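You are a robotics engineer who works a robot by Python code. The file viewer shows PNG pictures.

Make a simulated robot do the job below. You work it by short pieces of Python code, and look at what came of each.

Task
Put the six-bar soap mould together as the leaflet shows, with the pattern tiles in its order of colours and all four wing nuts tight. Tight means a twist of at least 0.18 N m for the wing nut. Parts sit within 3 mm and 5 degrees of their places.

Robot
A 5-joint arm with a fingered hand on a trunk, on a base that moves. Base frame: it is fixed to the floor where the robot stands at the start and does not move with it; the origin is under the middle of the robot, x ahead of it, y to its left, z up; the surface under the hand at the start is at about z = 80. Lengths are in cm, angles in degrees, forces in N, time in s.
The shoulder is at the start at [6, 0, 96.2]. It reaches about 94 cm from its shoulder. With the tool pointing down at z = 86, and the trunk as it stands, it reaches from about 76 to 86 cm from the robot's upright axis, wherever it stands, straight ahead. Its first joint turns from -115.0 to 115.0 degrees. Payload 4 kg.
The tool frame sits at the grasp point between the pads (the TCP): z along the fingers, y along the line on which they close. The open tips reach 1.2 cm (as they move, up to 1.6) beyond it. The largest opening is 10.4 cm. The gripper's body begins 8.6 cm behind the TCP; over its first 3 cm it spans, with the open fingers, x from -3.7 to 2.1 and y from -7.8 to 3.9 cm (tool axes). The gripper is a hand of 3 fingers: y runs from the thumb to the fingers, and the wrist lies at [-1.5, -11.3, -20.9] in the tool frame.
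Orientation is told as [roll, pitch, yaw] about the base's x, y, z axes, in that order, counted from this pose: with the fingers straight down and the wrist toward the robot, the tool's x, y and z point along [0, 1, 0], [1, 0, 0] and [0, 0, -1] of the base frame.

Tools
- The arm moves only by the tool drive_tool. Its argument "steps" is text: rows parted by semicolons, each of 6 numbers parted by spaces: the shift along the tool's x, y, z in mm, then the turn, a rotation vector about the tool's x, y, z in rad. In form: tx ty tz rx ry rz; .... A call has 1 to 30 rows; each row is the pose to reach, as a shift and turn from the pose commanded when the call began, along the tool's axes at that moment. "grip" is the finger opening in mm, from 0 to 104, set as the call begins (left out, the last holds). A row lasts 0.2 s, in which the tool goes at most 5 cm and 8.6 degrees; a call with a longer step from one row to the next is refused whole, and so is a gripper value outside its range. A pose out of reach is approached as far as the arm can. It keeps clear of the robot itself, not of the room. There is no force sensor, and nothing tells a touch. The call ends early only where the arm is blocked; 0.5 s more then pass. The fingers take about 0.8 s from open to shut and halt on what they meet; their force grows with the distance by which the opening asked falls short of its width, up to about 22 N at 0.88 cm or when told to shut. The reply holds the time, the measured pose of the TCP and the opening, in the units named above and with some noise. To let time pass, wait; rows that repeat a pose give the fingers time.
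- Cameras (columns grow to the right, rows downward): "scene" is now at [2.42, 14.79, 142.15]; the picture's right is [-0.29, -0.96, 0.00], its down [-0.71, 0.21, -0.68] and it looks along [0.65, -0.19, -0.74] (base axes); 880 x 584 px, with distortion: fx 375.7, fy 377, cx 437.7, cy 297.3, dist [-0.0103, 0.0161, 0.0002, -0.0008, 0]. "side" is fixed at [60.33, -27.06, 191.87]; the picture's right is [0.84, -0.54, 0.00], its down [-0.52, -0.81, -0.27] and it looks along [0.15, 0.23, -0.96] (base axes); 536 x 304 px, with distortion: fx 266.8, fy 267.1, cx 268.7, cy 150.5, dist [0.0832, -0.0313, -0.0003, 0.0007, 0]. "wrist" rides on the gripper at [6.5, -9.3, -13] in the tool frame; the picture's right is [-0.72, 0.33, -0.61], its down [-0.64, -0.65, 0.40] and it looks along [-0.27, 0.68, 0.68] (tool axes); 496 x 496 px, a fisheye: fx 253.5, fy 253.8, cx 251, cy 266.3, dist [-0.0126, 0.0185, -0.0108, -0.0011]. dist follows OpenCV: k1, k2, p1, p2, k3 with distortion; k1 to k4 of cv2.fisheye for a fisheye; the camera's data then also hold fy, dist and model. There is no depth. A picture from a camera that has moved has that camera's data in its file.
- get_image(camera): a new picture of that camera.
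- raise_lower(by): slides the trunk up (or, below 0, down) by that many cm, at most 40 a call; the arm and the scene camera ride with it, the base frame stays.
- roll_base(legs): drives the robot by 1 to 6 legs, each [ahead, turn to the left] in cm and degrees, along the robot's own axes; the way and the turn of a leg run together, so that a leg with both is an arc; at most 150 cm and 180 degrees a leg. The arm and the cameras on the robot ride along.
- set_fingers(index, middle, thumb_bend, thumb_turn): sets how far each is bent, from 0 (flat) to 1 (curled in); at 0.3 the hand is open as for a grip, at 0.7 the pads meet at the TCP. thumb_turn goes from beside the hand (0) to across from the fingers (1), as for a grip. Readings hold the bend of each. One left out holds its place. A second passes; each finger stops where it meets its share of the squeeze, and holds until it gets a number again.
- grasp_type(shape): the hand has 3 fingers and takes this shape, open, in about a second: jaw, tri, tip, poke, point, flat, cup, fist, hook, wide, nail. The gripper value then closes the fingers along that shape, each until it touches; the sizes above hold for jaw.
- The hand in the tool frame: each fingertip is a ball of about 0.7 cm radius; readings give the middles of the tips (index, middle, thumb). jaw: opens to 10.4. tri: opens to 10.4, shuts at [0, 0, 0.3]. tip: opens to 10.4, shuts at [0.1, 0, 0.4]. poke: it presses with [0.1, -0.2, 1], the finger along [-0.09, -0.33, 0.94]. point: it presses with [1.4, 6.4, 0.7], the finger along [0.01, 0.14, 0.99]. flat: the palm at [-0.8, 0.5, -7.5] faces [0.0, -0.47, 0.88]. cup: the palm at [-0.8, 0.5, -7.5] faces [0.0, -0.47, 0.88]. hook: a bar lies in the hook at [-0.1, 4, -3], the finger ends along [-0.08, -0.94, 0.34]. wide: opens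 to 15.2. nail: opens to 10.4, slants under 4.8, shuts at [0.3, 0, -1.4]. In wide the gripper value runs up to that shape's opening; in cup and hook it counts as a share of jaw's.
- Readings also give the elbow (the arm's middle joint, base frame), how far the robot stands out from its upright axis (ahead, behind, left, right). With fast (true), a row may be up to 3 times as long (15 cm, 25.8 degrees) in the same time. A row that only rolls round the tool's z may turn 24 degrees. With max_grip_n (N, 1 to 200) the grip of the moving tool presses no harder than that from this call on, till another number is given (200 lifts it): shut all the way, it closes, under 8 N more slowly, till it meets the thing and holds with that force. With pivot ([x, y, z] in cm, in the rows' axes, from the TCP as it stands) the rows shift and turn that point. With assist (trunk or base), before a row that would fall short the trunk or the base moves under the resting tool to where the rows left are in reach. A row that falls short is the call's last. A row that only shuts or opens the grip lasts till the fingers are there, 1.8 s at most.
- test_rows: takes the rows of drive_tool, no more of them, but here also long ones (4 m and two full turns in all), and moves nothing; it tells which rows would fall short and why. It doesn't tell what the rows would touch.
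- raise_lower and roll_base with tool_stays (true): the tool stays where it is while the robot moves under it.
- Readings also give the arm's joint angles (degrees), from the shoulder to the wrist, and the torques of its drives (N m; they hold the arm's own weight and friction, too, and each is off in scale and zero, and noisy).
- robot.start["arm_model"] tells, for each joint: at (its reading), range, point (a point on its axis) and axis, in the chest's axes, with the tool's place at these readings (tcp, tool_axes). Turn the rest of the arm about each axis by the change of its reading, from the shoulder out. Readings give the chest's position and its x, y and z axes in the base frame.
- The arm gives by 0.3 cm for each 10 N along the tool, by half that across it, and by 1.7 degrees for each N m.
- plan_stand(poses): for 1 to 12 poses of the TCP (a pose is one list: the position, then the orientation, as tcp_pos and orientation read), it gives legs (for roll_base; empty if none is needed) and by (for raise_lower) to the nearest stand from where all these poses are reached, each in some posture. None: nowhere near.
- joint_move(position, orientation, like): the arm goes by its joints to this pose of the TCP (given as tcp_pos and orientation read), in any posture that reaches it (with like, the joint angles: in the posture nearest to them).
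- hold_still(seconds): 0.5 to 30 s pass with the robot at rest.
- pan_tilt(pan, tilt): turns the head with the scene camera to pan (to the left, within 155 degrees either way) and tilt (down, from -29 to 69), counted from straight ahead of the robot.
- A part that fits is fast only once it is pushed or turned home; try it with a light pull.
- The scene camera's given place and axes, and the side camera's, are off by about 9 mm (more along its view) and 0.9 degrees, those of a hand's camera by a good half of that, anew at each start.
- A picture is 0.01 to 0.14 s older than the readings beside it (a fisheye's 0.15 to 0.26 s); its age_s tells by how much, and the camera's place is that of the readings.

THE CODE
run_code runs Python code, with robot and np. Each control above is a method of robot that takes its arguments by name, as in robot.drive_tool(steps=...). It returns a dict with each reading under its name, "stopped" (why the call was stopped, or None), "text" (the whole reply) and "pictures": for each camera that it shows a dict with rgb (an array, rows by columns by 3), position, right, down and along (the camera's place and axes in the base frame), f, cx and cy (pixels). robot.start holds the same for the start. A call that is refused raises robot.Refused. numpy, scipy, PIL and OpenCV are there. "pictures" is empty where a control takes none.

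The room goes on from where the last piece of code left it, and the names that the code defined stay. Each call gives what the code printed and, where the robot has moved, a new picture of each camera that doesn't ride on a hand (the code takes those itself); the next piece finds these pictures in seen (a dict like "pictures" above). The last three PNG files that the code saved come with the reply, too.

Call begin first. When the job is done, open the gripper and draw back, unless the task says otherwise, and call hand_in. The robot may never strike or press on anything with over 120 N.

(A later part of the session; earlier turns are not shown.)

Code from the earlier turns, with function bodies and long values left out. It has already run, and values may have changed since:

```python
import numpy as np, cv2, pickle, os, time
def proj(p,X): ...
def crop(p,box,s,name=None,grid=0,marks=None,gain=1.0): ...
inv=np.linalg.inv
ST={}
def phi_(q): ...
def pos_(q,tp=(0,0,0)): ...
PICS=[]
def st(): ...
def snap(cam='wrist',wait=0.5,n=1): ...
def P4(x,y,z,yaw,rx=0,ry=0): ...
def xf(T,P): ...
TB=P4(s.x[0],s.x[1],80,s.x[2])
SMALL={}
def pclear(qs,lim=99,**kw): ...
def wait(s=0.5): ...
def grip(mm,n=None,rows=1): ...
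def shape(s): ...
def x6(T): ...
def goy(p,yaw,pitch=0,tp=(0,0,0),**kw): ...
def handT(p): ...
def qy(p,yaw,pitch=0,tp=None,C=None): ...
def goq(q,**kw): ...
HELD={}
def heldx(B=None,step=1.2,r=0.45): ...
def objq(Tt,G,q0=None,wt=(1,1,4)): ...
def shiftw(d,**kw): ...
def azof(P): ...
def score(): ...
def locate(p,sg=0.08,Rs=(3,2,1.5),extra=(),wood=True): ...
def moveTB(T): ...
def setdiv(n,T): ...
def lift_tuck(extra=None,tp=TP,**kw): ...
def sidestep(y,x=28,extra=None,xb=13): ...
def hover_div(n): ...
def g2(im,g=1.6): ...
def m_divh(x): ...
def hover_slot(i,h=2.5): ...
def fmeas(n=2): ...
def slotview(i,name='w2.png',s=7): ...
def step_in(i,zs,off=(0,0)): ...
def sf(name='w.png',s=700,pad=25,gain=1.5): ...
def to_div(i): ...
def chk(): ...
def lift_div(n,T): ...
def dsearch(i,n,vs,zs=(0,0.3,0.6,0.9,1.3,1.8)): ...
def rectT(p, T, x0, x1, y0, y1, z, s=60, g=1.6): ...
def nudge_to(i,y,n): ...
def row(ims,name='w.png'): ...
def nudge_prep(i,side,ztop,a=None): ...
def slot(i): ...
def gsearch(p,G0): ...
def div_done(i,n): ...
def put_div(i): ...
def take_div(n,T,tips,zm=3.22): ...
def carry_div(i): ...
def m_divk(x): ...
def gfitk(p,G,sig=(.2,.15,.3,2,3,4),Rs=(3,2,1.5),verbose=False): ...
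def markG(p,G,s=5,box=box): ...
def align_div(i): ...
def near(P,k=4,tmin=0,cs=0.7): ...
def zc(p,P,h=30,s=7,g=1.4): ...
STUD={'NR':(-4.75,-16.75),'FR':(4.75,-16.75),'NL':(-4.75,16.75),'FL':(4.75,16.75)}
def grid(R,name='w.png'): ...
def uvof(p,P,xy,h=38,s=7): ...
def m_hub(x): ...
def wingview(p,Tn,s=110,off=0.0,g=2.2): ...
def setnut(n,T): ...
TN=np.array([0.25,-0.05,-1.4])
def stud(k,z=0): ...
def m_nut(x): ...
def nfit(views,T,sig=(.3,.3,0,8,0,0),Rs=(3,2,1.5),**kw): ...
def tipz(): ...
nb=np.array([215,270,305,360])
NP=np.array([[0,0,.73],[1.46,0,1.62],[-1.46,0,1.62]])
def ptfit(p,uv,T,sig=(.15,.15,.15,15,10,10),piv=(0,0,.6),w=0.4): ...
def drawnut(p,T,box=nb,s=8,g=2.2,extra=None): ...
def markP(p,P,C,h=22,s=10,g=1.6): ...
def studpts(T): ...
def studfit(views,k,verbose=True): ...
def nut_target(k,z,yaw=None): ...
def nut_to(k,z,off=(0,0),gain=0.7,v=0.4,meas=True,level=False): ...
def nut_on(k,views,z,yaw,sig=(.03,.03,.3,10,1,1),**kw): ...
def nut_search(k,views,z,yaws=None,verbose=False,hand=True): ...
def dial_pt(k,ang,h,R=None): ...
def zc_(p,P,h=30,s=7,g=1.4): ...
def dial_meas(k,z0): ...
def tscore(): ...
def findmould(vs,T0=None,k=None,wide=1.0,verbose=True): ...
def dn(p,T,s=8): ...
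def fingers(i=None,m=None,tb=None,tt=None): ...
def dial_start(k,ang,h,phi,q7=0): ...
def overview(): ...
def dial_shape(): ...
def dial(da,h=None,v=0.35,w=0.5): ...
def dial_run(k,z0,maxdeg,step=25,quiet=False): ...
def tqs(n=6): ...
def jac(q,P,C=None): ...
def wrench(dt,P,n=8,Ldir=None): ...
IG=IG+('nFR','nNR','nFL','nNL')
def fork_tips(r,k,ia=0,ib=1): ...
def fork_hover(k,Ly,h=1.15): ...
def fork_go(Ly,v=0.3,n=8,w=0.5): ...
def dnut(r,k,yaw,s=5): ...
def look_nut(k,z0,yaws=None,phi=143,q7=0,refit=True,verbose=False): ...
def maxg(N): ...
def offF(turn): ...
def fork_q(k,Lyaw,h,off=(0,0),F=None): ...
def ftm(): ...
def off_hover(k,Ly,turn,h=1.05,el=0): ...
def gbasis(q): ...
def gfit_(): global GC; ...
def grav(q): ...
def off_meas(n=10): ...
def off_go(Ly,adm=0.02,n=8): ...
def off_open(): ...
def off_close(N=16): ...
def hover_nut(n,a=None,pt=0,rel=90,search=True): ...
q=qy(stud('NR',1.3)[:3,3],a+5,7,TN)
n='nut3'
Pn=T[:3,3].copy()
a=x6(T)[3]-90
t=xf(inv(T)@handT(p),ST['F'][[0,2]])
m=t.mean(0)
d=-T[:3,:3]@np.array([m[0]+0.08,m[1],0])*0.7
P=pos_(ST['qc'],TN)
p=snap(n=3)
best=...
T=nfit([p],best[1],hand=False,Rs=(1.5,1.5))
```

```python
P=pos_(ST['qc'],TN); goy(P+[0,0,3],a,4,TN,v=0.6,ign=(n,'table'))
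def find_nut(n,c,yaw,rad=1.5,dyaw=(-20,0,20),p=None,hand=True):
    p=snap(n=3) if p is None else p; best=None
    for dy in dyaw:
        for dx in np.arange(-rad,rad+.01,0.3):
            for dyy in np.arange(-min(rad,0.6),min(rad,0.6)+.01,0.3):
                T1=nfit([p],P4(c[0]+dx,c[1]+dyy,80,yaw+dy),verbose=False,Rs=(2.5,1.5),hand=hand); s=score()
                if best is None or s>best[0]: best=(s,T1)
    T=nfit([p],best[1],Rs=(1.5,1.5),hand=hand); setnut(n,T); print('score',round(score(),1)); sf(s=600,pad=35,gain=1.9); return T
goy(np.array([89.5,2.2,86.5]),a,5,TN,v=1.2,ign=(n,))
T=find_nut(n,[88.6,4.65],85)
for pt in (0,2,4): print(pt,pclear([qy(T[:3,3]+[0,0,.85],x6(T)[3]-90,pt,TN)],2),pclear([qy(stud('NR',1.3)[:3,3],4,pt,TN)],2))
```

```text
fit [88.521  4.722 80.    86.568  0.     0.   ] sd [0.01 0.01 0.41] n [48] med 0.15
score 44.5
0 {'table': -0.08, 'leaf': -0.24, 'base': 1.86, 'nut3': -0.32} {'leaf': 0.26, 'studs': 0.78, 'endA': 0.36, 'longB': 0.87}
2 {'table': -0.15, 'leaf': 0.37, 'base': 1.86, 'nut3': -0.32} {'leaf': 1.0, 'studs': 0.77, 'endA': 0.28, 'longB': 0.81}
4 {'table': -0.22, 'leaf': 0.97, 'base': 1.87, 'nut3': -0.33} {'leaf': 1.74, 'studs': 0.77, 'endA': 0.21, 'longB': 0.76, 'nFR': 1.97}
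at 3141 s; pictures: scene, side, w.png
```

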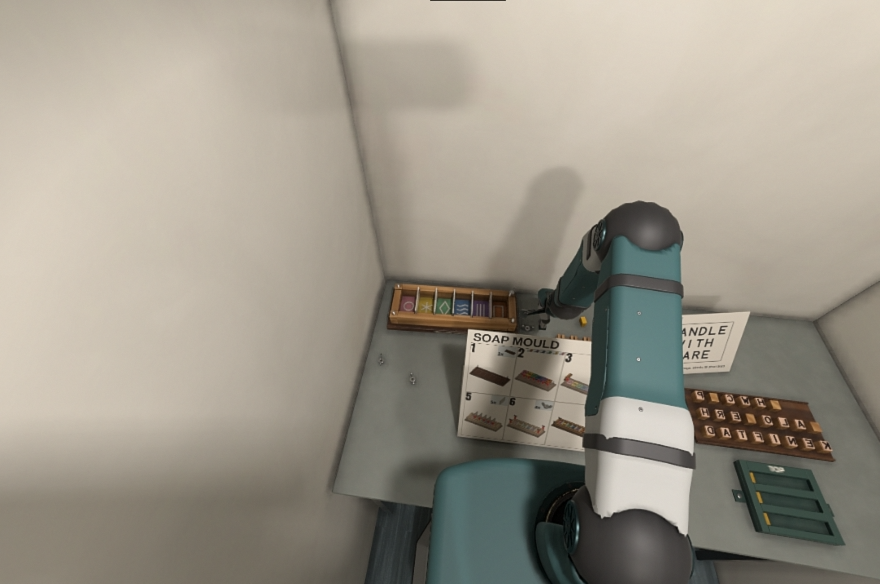

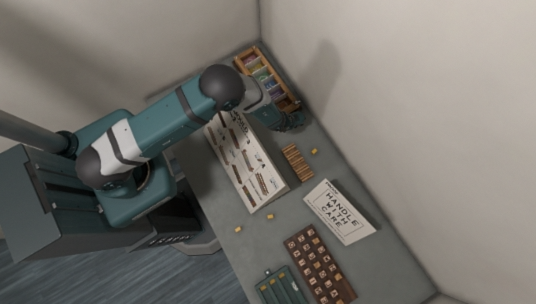

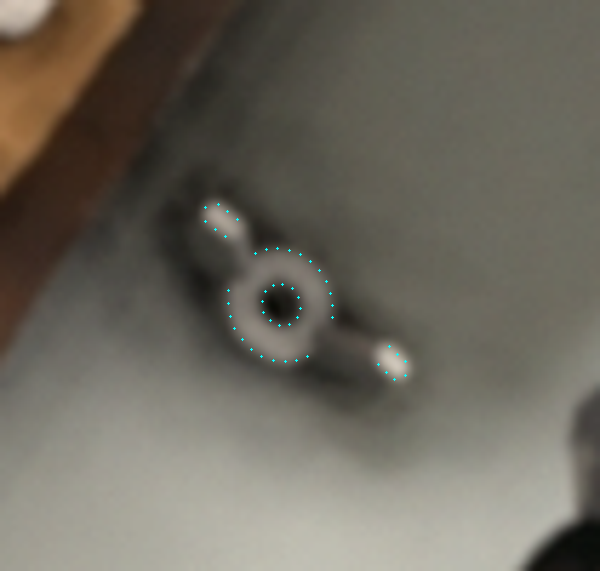

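```python
Pn=T[:3,3].copy(); a=x6(T)[3]-90; TI=ST['F'][0].copy(); fw=np.array([np.cos(np.radians(a)),np.sin(np.radians(a)),0])
goy(Pn+[0,0,3.5],a,4,TN,v=1.5); goy(Pn+[0,0,2.1],a,4,TN,v=0.8,ign=(n,))
p=snap(n=3); T=nfit([p],T,hand=False); t=xf(inv(T)@handT(p),ST['F'][[0,2]]); print('tips in nut',t.round(2))
m=t.mean(0); d=-T[:3,:3]@np.array([m[0],m[1],0])*0.7
shiftw(d+[0,0,0.95-t[0,2]],v=0.5,ign=(n,'table')); wait(0.5); print(tipz())
P=pos_(ST['qc'],TI)
goy(P+fw*0.7,a,2.5,TI,v=0.4,ign=(n,'table'),minc=0.55); goy(P+fw*1.6,a,0.5,TI,v=0.4,ign=(n,'table'),minc=0.55); wait(0.5); print(tipz())
goy(P+fw*3.0,a,0,TI,v=0.4,ign=(n,'table'),minc=0.55); goy(P+fw*2.4,a,0,TI,v=0.4,ign=(n,'table')); wait(0.5); print(tipz())
goy(P+fw*2.4+[0,0,1.4],a,0.5,TI,v=0.5,ign=(n,'table'))
T=find_nut(n,Pn+fw*2.3,x6(T)[3],rad=0.9,hand=False); print(xf(inv(T)@handT(PICS[-1]),ST['F'][[0,2]]).round(2))
```

```text
fit [88.543  4.714 80.    86.991  0.     0.   ] sd [0.01 0.01 0.45] n [48] med 0.23
tips in nut [[-0.06 -2.16  1.79]
 [-0.01  2.01  2.29]]
[80.96 81.45]
[80.94 81.19]
[80.85 81.07]
fit [90.674  4.942 80.    80.93   0.     0.   ] sd [0.01 0.01 0.46] n [47] med 0.23
score 36.9
[[-0.25 -2.34  2.18]
 [-0.62  1.83  2.43]]
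at 3153 s; pictures: scene, side, w.png
```

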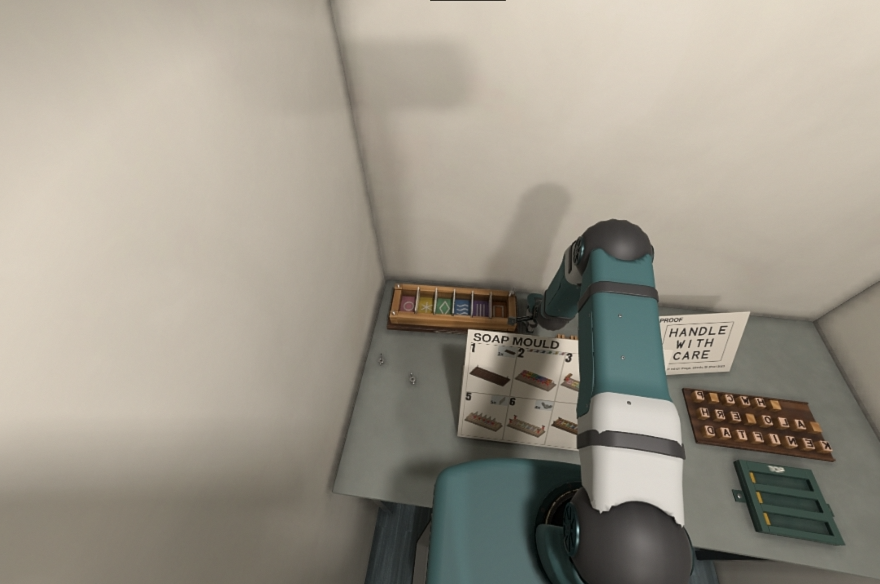

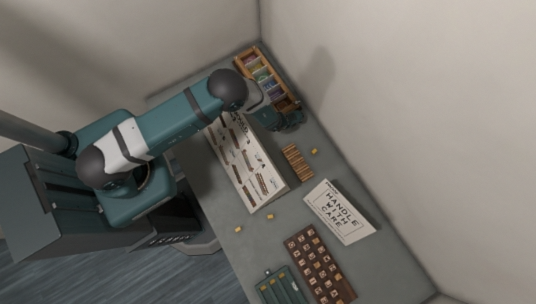

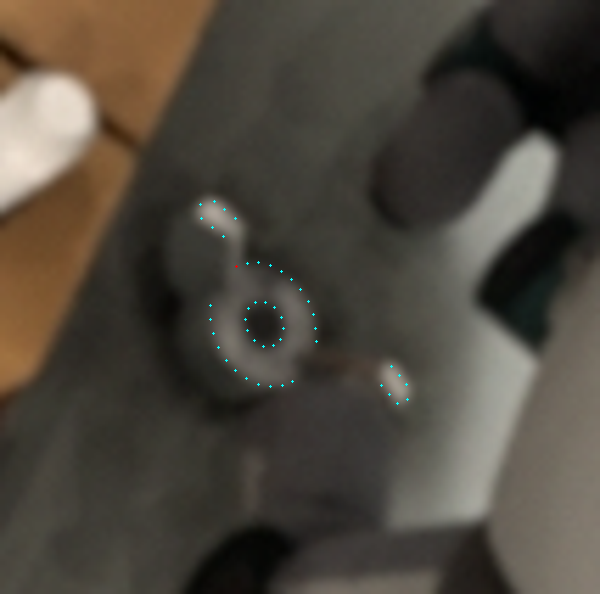

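```python
def pick_nut(n,T,a,pt=0):
    Pn=T[:3,3].copy(); goy(Pn+[0,0,2.1],a,pt,TN,v=0.6,ign=(n,)); xl=np.array([-np.sin(np.radians(a)),np.cos(np.radians(a)),0])
    for z in (1.15,None):
        p=snap(n=3); T=nfit([p],T,hand=False,Rs=(2.5,1.5)); t=xf(handT(p),ST['F'][[0,2]]); m=t.mean(0); e=m+xl*0.15-T[:3,3]; print('pinch centre - nut',e.round(2))
        assert np.abs(e[:2]).max()<0.45
        if z is None: break
        shiftw(np.r_[-e[:2]*0.7,80+z-m[2]],v=0.5,ign=(n,'table'))
    t0=tqs(4).mean(0); c=np.r_[-e[:2]*0.6,0]
    for k in range(6):
        shiftw(c+[0,0,-0.13],v=0.2,ign=(n,'table')); c=np.zeros(3); wait(0.5); d=tqs(3).mean(0)-t0; print('cmd z %.2f'%pos_(ST['qc'],TN)[2],tipz(),d[1].round(1))
        if d[1]>1.2: break
    p=snap(n=3); T=nfit([p],T,hand=False,Rs=(2,1.5))
    grip(0,5); wait(0.8); print(ST['F'].ravel(),ST['r']['finger_gap']); pa=snap(n=3)
    shiftw([0,0,0.9],v=0.8,ign=(n,'table')); pb=snap(n=3)
    shiftw([0,0,2],v=0.8,ign=(n,'table')); pc=snap(n=4); print(ST['F'].ravel(),ST['r']['finger_gap'])
    G=inv(handT(p))@T; HELD.update(n=n,G=G,G0=G,B=SMALL[n][1],piv=np.array([0,0,.6]),ps=(pa,pb,pc)); del SMALL[n]
    row([drawnut(x,handT(x)@G,s=7) for x in (pa,pb,pc)])
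pick_nut(n,T,-2.0,0.5)
```

```text
fit [90.767  5.014 80.    80.692  0.     0.   ] sd [0.01 0.01 0.46] n [47] med 0.25
pinch centre - nut [-0.09  0.02  1.93]
fit [90.735  4.946 80.    81.186  0.     0.   ] sd [0.01 0.01 0.62] n [47] med 0.29
pinch centre - nut [-0.02  0.11  1.14]
cmd z 81.19 [81.09 81.33] -0.0
cmd z 81.06 [80.87 81.11] 0.0
cmd z 80.93 [80.73 80.97] 0.0
cmd z 80.80 [80.73 80.9 ] 1.4
fit [90.691  4.896 80.    77.524  0.     0.   ] sd [0.01 0.01 0.72] n [48] med 0.26
[ 0.27  1.11 -1.46 -0.9  -0.34 -5.62  0.34 -1.41 -1.5 ] 0.86
[ 0.25  1.01 -1.35 -0.89 -0.3  -5.68  0.22 -1.43 -1.5 ] 0.92
at 3172 s; pictures: scene, side, w.png
```

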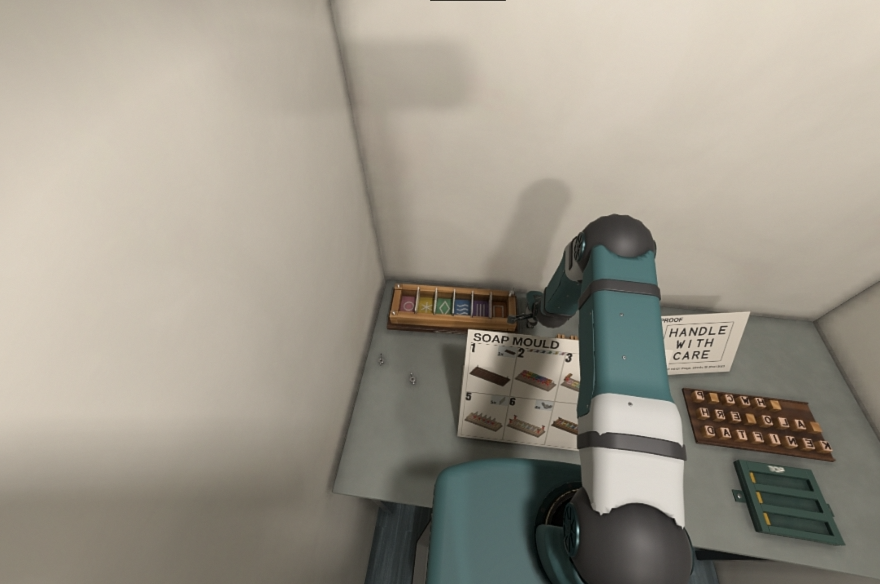

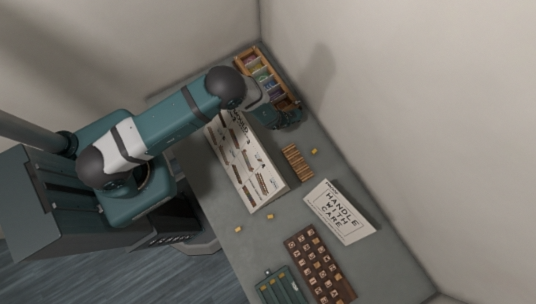

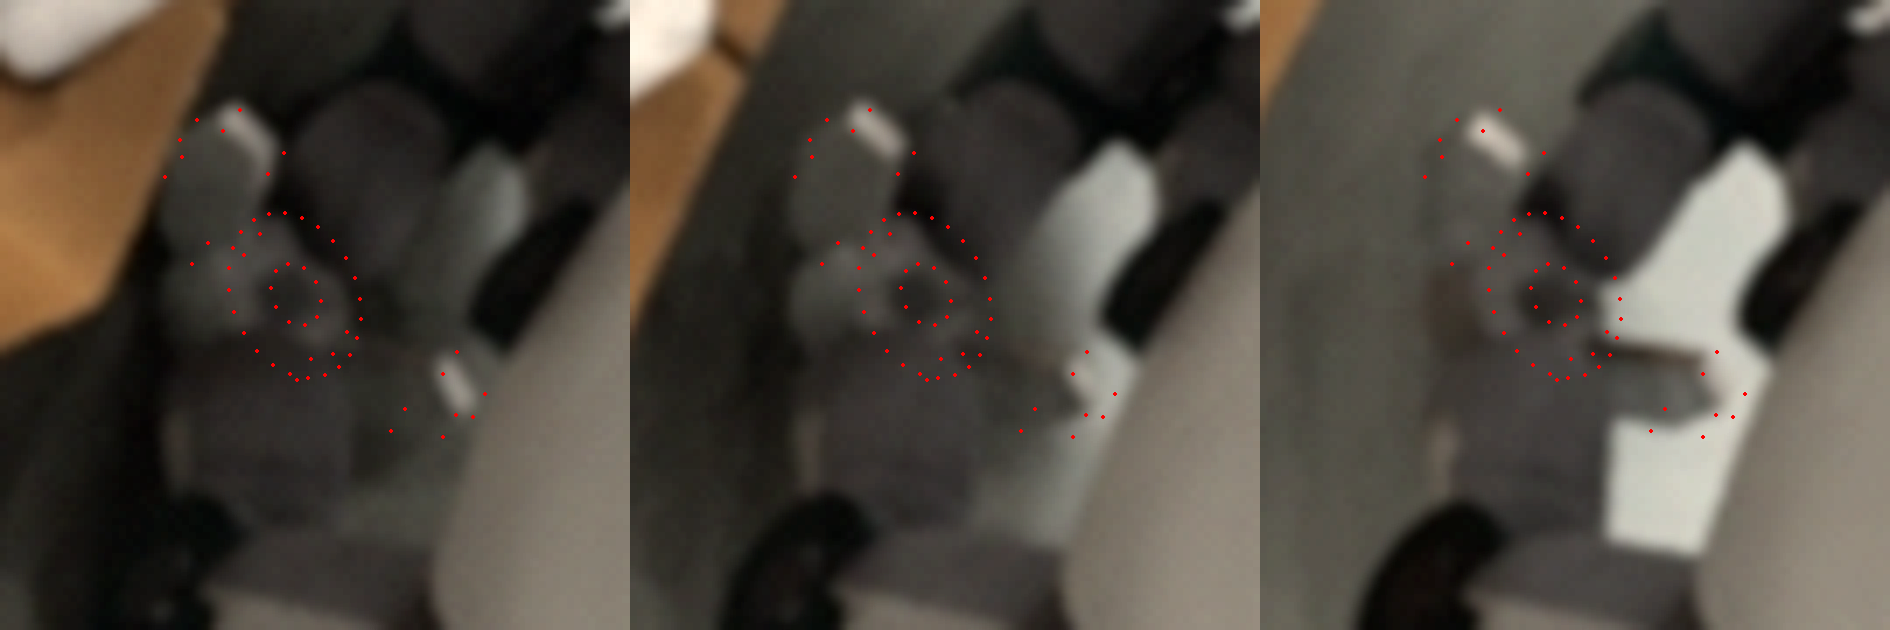

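```python
pc=HELD['ps'][2]; uv=[nb[:2]+np.array(x)/7-.5 for x in ((288,300),(237,140),(462,385))]
G=inv(handT(pc))@ptfit(pc,uv,handT(pc)@HELD['G'],sig=(.1,.1,.06,6,3,3)); HELD['G']=G; print('tips in nut',xf(inv(G),ST['F'][[0,2]]).round(2))
ex=heldx(); S=stud('NR')[:3,3]
P0=pos_(ST['qc'],TN); goy(np.r_[P0[:2],91.5],azof(P0),2,TN,v=2,extra=ex)
VS=[]
for d in ((1.5,-8,5),(1,-3,4.5),(3.5,0,5.5),(0,0,4.2)):
    P=S+d; goy(P,azof(P),3,TN,v=2,extra=ex); VS.append(snap(n=4))
Tm,med=findmould(VS,TB,'NR'); moveTB(Tm); VS=[locate(p) for p in VS]
xs=studfit(VS,'NR'); print(ST['F'].ravel())
grid([[markP(p,studpts(stud('NR')@P4(xs[0],xs[1],0,0)),S+[0,0,.7]) for p in VS],[drawnut(p,handT(p)@G,s=7) for p in VS[2:]]])
```

```text
ptfit [ 0.02  0.1  -0.01 -1.5   0.8   3.63] res [ 0.2 -0.1  0.1  0.2 -0.3 -0.1]
tips in nut [[ 0.08 -1.21  0.63]
 [-0.46  1.17  0.73]]
mould moved [-0.02 -0.03 -0.  ] now [91.66 26.68  1.21] score 755 med 0.20
stud NR [-0.019 -0.016 -0.011] sd [0.012 0.007 0.004]
[ 0.38  0.97 -1.38 -0.87 -0.25 -5.45  0.2  -1.48 -1.47]
at 3179 s; pictures: scene, side, w.png
```

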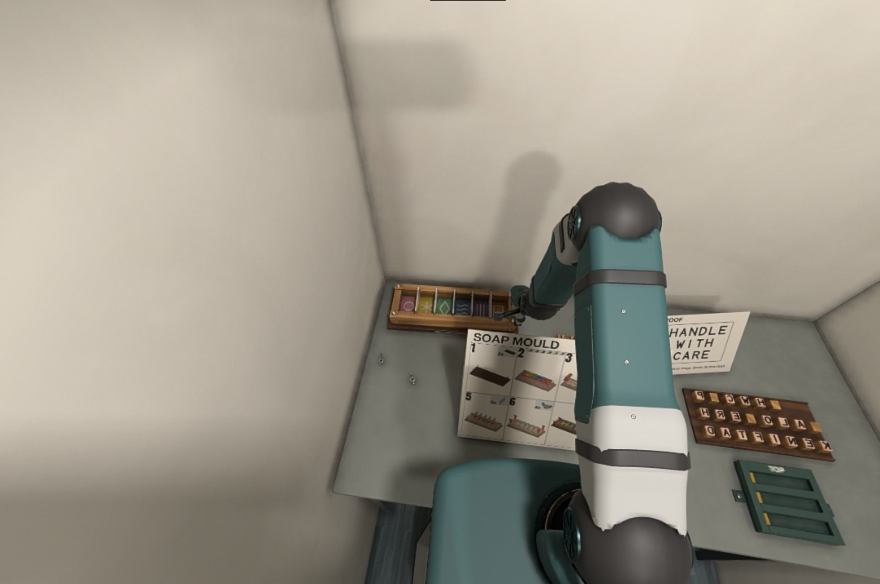

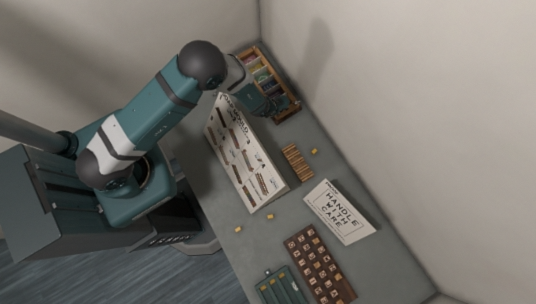

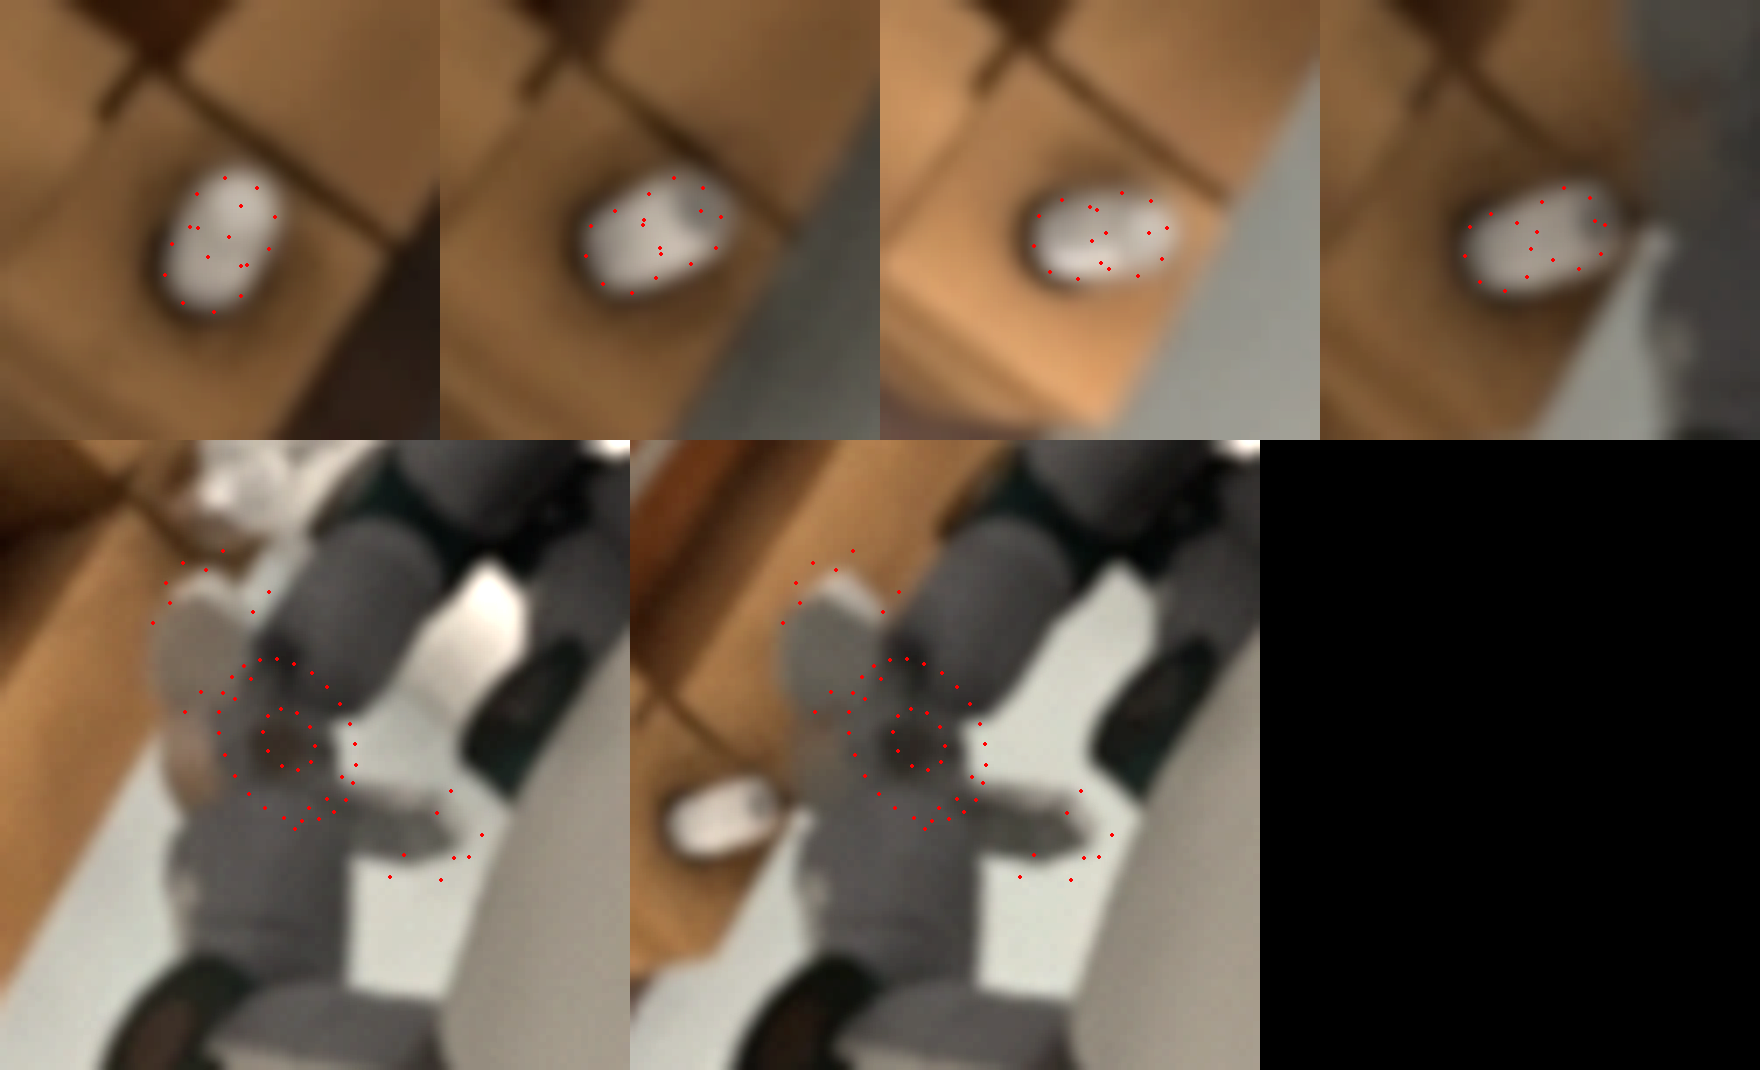

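```python
import inspect
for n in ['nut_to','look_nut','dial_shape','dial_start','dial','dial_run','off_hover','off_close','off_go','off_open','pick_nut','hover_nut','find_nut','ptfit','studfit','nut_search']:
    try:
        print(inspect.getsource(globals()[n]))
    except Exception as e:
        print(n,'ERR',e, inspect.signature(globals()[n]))
print(HELD.keys(), STUD, TB, nb, len(VS))
```

```text
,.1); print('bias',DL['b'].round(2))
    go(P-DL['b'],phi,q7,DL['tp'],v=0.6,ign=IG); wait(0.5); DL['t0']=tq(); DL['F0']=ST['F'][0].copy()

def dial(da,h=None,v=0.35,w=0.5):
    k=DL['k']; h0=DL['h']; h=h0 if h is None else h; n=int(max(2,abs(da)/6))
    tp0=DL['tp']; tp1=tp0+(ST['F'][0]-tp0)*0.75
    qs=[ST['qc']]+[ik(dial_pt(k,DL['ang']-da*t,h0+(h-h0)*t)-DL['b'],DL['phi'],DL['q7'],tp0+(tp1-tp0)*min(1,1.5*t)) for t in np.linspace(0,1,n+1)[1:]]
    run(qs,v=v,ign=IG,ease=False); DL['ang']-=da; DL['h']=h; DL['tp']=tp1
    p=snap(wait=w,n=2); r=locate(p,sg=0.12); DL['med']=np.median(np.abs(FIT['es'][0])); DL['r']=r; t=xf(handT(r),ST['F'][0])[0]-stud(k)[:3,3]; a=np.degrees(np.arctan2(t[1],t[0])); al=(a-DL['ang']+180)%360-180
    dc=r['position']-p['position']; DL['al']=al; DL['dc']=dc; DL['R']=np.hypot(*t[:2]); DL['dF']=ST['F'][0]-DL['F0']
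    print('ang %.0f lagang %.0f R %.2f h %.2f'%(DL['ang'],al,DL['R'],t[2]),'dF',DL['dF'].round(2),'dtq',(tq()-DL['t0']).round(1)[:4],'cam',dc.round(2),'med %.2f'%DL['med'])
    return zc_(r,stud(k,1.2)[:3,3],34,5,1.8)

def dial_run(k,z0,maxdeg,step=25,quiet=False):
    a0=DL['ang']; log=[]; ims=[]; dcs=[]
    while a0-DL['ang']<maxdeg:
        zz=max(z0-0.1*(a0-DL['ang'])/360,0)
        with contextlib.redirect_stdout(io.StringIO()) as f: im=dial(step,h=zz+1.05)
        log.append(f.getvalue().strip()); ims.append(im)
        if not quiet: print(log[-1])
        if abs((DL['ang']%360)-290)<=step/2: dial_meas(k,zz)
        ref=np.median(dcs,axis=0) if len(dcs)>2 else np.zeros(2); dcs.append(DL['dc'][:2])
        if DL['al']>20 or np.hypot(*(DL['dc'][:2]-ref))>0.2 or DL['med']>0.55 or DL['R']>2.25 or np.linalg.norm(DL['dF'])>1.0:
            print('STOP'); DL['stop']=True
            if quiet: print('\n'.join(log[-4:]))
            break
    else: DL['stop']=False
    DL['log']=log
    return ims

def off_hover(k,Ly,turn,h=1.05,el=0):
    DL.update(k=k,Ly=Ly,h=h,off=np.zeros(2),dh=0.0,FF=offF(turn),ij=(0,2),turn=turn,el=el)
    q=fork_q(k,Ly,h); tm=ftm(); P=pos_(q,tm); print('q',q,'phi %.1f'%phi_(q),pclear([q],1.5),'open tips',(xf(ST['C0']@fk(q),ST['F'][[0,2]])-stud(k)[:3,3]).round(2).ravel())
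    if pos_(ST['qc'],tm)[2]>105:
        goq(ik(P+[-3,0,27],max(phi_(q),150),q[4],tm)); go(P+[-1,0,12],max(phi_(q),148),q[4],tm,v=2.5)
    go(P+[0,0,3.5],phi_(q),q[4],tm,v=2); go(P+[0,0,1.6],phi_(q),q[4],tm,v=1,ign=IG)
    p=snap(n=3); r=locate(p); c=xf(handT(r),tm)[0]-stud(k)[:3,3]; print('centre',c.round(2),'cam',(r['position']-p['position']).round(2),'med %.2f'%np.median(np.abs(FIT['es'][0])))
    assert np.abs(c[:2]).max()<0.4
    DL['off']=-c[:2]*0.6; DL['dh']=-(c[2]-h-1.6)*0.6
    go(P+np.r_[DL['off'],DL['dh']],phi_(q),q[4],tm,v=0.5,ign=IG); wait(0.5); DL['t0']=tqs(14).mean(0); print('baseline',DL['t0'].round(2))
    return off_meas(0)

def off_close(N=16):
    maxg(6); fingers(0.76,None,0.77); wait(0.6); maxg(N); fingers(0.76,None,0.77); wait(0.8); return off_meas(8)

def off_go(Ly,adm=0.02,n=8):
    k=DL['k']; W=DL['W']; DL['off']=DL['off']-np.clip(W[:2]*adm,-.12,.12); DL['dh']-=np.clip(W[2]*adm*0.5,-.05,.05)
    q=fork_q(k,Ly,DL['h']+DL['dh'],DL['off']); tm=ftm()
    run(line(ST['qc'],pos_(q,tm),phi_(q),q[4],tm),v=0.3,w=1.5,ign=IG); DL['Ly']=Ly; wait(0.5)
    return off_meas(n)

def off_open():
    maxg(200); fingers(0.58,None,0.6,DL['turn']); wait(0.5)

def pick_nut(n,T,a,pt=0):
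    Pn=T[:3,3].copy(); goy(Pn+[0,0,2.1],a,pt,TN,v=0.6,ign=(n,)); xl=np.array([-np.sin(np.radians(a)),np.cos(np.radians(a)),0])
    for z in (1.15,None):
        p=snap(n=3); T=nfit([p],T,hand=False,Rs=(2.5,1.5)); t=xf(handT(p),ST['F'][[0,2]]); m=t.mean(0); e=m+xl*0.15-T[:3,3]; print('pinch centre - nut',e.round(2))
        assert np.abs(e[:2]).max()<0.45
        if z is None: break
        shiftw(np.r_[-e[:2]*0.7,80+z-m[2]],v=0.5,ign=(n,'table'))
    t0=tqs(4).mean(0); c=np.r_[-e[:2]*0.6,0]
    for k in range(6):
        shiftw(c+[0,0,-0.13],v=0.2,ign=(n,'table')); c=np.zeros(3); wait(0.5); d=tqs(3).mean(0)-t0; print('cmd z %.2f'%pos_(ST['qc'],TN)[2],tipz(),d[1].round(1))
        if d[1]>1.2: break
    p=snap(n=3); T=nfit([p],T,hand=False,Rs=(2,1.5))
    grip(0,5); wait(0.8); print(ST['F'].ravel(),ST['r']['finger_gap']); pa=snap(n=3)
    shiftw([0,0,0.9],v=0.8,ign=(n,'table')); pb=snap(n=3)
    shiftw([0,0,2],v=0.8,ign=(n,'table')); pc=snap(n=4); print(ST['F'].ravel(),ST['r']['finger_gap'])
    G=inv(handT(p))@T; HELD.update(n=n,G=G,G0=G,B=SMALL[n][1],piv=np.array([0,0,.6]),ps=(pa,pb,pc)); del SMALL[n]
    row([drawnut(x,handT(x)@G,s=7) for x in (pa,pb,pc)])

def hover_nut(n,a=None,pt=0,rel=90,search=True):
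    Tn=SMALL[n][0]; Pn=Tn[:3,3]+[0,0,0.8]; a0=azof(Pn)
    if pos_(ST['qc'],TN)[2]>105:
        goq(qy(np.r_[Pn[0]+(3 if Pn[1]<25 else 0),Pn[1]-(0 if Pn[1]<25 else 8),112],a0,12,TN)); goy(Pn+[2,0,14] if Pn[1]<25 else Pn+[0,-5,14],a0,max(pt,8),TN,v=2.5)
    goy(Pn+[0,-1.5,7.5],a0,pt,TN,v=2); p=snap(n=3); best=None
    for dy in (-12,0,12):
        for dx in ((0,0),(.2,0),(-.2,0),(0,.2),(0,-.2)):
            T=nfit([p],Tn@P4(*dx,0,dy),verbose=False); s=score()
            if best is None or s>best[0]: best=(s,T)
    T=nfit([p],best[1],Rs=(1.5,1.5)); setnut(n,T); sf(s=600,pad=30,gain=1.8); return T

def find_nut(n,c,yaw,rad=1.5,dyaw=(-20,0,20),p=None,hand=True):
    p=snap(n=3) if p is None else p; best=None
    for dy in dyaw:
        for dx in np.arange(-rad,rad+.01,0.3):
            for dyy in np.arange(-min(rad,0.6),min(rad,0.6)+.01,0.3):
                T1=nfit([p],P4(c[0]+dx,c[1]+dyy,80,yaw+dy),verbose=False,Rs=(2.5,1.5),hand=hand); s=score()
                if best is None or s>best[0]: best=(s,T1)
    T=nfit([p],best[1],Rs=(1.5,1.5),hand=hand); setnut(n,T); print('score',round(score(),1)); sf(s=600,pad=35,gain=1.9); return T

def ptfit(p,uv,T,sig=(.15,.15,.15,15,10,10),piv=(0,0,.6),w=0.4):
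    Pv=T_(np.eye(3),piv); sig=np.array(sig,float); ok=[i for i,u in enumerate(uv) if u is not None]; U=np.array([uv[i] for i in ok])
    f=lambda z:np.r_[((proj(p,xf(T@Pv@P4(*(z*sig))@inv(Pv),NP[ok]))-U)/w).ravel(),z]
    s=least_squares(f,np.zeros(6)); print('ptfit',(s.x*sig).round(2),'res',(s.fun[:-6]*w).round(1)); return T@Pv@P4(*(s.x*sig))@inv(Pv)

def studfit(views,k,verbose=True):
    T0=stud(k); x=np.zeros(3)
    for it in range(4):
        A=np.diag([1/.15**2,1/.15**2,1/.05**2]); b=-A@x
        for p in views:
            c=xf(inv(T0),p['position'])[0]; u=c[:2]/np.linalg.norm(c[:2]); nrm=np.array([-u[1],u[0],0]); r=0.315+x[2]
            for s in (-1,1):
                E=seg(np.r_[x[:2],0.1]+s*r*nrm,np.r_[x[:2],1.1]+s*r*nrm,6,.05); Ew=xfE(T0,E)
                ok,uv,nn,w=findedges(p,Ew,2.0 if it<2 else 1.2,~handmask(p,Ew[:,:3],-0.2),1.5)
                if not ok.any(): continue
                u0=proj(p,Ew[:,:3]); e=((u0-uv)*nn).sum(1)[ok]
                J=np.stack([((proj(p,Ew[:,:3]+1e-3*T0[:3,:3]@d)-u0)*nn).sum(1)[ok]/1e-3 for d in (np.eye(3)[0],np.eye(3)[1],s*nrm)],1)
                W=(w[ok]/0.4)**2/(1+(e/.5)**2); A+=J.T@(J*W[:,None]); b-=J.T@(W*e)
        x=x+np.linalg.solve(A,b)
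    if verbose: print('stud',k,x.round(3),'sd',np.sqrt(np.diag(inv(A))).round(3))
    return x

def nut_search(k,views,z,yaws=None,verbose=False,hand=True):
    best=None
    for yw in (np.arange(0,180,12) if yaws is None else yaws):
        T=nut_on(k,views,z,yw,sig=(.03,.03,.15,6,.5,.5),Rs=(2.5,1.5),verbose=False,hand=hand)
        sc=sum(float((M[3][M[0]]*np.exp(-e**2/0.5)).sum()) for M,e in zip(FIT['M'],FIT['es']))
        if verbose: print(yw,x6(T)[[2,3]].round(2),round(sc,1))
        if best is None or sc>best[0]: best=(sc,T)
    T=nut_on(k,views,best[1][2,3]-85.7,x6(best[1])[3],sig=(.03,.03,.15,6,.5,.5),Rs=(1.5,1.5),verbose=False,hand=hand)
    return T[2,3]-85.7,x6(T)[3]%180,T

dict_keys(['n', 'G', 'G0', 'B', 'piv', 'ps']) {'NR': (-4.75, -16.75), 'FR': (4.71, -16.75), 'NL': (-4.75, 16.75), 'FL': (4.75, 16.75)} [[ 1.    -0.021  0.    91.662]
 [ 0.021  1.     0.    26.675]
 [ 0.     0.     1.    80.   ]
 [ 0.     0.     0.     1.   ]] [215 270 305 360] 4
at 3179 s; pictures: none, as the robot has not moved
```

```python
p=VS[-1]; G=HELD['G']
uv=[nb[:2]+np.array(x)/7-.5 for x in ((283,303),(222,152),(452,378))]
print(NP, proj(p,xf(handT(p)@G,NP)).round(1), np.array(uv).round(1))
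p2=snap(n=4)
row([drawnut(p2,handT(p2)@G,s=7), g2(crop(p2,nb,7),2.2)],'w1.png')
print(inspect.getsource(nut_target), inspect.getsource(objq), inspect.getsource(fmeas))
```

```text
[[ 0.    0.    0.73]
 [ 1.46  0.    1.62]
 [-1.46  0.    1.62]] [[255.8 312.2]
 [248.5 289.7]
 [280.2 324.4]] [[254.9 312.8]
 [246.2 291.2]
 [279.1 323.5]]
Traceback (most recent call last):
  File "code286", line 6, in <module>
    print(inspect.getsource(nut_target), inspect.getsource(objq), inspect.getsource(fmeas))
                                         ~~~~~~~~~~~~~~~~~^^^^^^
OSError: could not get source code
at 3180 s; pictures: scene, side, w1.png
```

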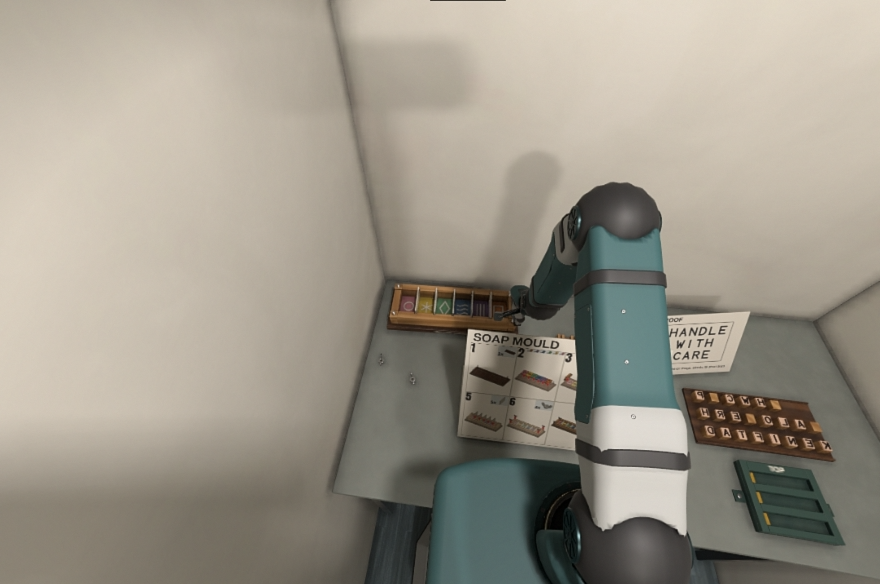

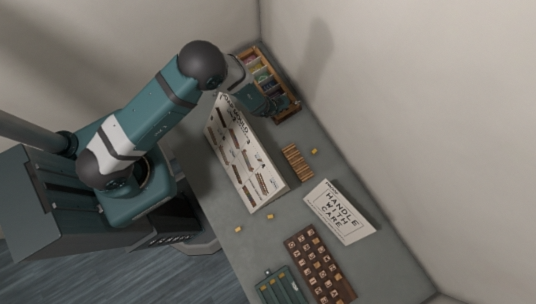

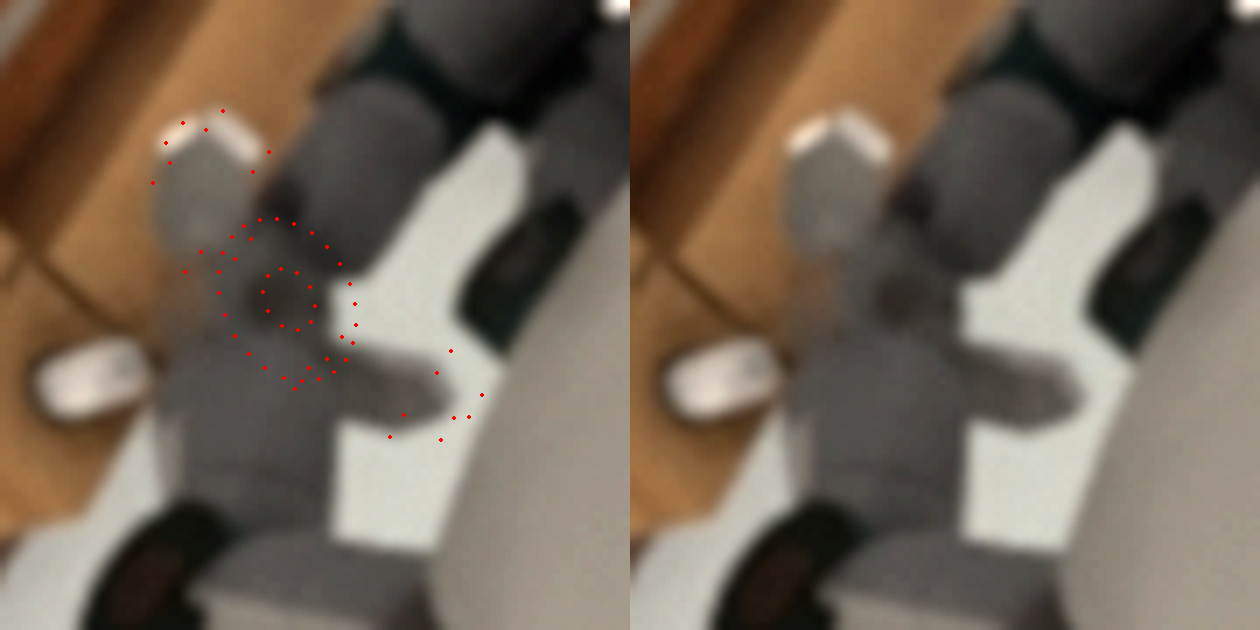

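```python
uv=[nb[:2]+np.array(x)/7-.5 for x in ((276,299),(230,138),(440,378))]
G1=inv(handT(p2))@ptfit(p2,uv,handT(p2)@G,sig=(.1,.1,.1,4,4,4))
Tn=handT(p2)@G1; print(x6(Tn).round(2), np.degrees(Tn[:2,2]).round(1), x6(handT(p2)@G).round(2))
row([drawnut(p2,handT(p2)@G1,s=7), drawnut(VS[-1],handT(VS[-1])@G1,s=7), drawnut(HELD['ps'][2],handT(HELD['ps'][2])@G,s=7)],'w1.png')
```

```text
ptfit [ 0.09 -0.   -0.14  0.31  2.69 -1.69] res [-0.3 -0.4 -0.2 -0.   0.6  0.4]
[87.11 10.02 88.91 82.92  5.87  3.13] [6.2 2.4] [87.13  9.92 89.06 82.71  3.16  4.84]
at 3180 s; pictures: w1.png
```

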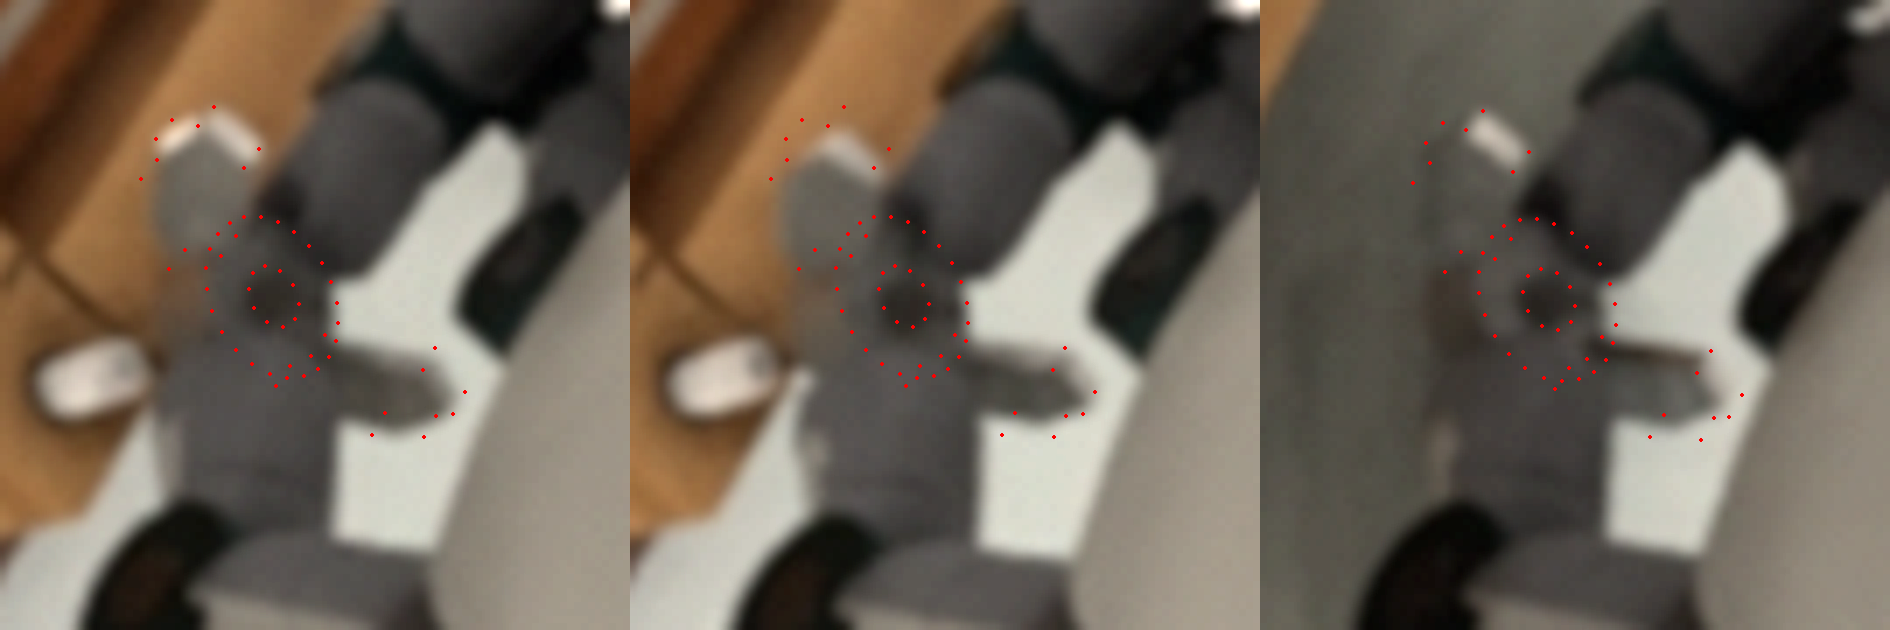

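```python
ps=[]
for i in range(5):
    ps.append(snap(n=1,wait=0.5)); print(ST['F'].ravel(),ST['r']['finger_gap'])
row([drawnut(x,handT(x)@G1,s=4) for x in ps],'w1.png')
```

```text
[ 0.38  0.97 -1.38 -0.86 -0.26 -5.33  0.47 -1.5  -1.43] 0.93
[ 0.38  0.97 -1.38 -0.86 -0.26 -5.33  0.31 -1.51 -1.45] 0.98
[ 0.38  0.97 -1.38 -0.86 -0.26 -5.33  0.31 -1.51 -1.45] 0.98
[ 0.38  0.97 -1.38 -0.86 -0.26 -5.33  0.31 -1.51 -1.45] 0.98
[ 0.38  0.97 -1.38 -0.86 -0.26 -5.33  0.31 -1.51 -1.45] 0.98
at 3182 s; pictures: scene, side, w1.png
```

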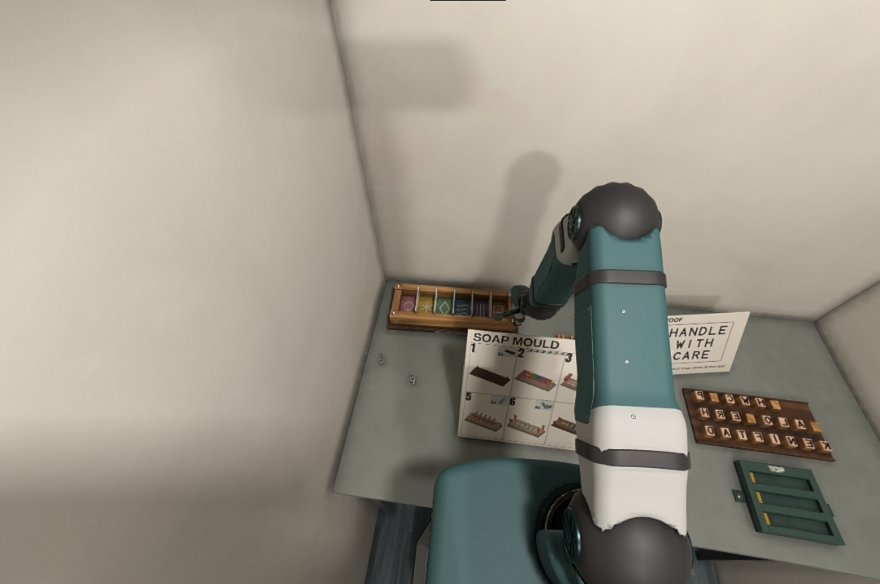

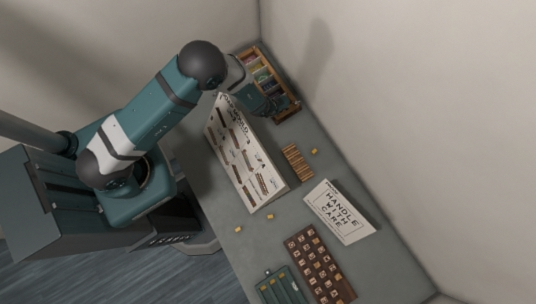

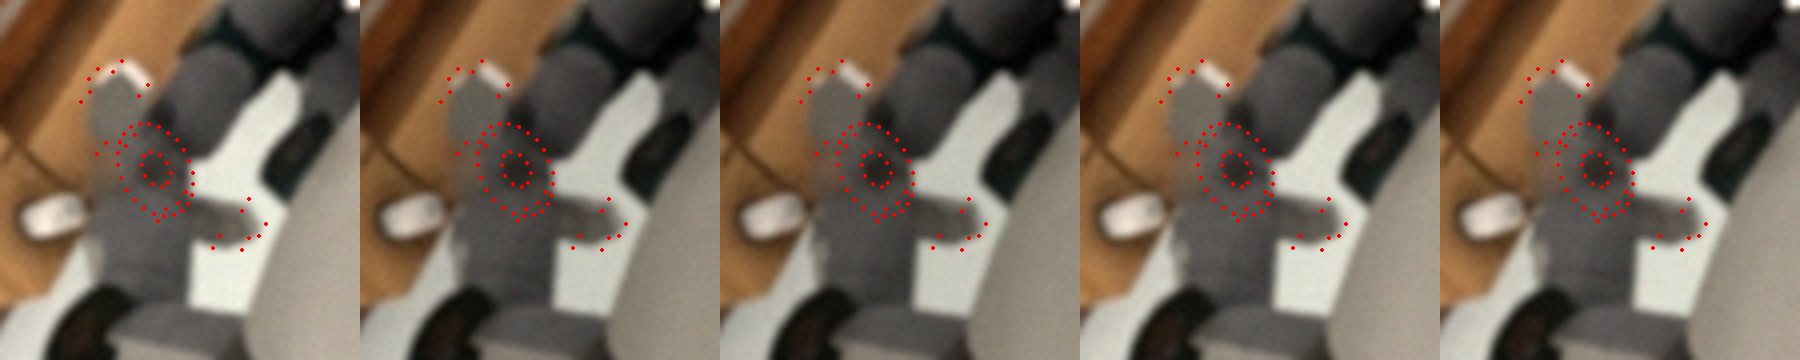

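```python
p2=snap(n=4); 
Tn=nfit([p2],handT(p2)@G1,sig=(.08,.08,.08,4,4,4),Rs=(2,1.5),hand=False); G2=inv(handT(p2))@Tn
print(x6(Tn).round(2),np.degrees(Tn[:2,2]).round(1))
row([drawnut(p2,Tn,s=7),drawnut(p2,handT(p2)@G1,s=7)],'w2.png')
HELD['G']=G1
STUD['NR']=(-4.77,-16.766)
ims=[nut_to('NR',2.6)]
print(pclear([ST['qc']],2.5), phi_(ST['qc']), ST['qc'])
row(ims,'w1.png')
```

```text
fit [87.104 10.009 88.912 81.98   7.854  2.39 ] sd [0.05 0.04 0.06 1.1  1.12 1.14] n [37] med 0.40
[87.1  10.01 88.91 81.98  7.85  2.39] [8.1 1.3]
nut-stud [ 0.05 -0.02  2.61] axis [6.2 2.6] yaw 83.0 lag [ 0.17 -0.2  -0.09] tq -21.6 0.98
{'leaf': 2.12, 'studs': 1.44} 145.972864512535 [ -1.953  59.731 107.215 -20.973  -2.233]
at 3185 s; pictures: scene, side, w2.png, w1.png
```

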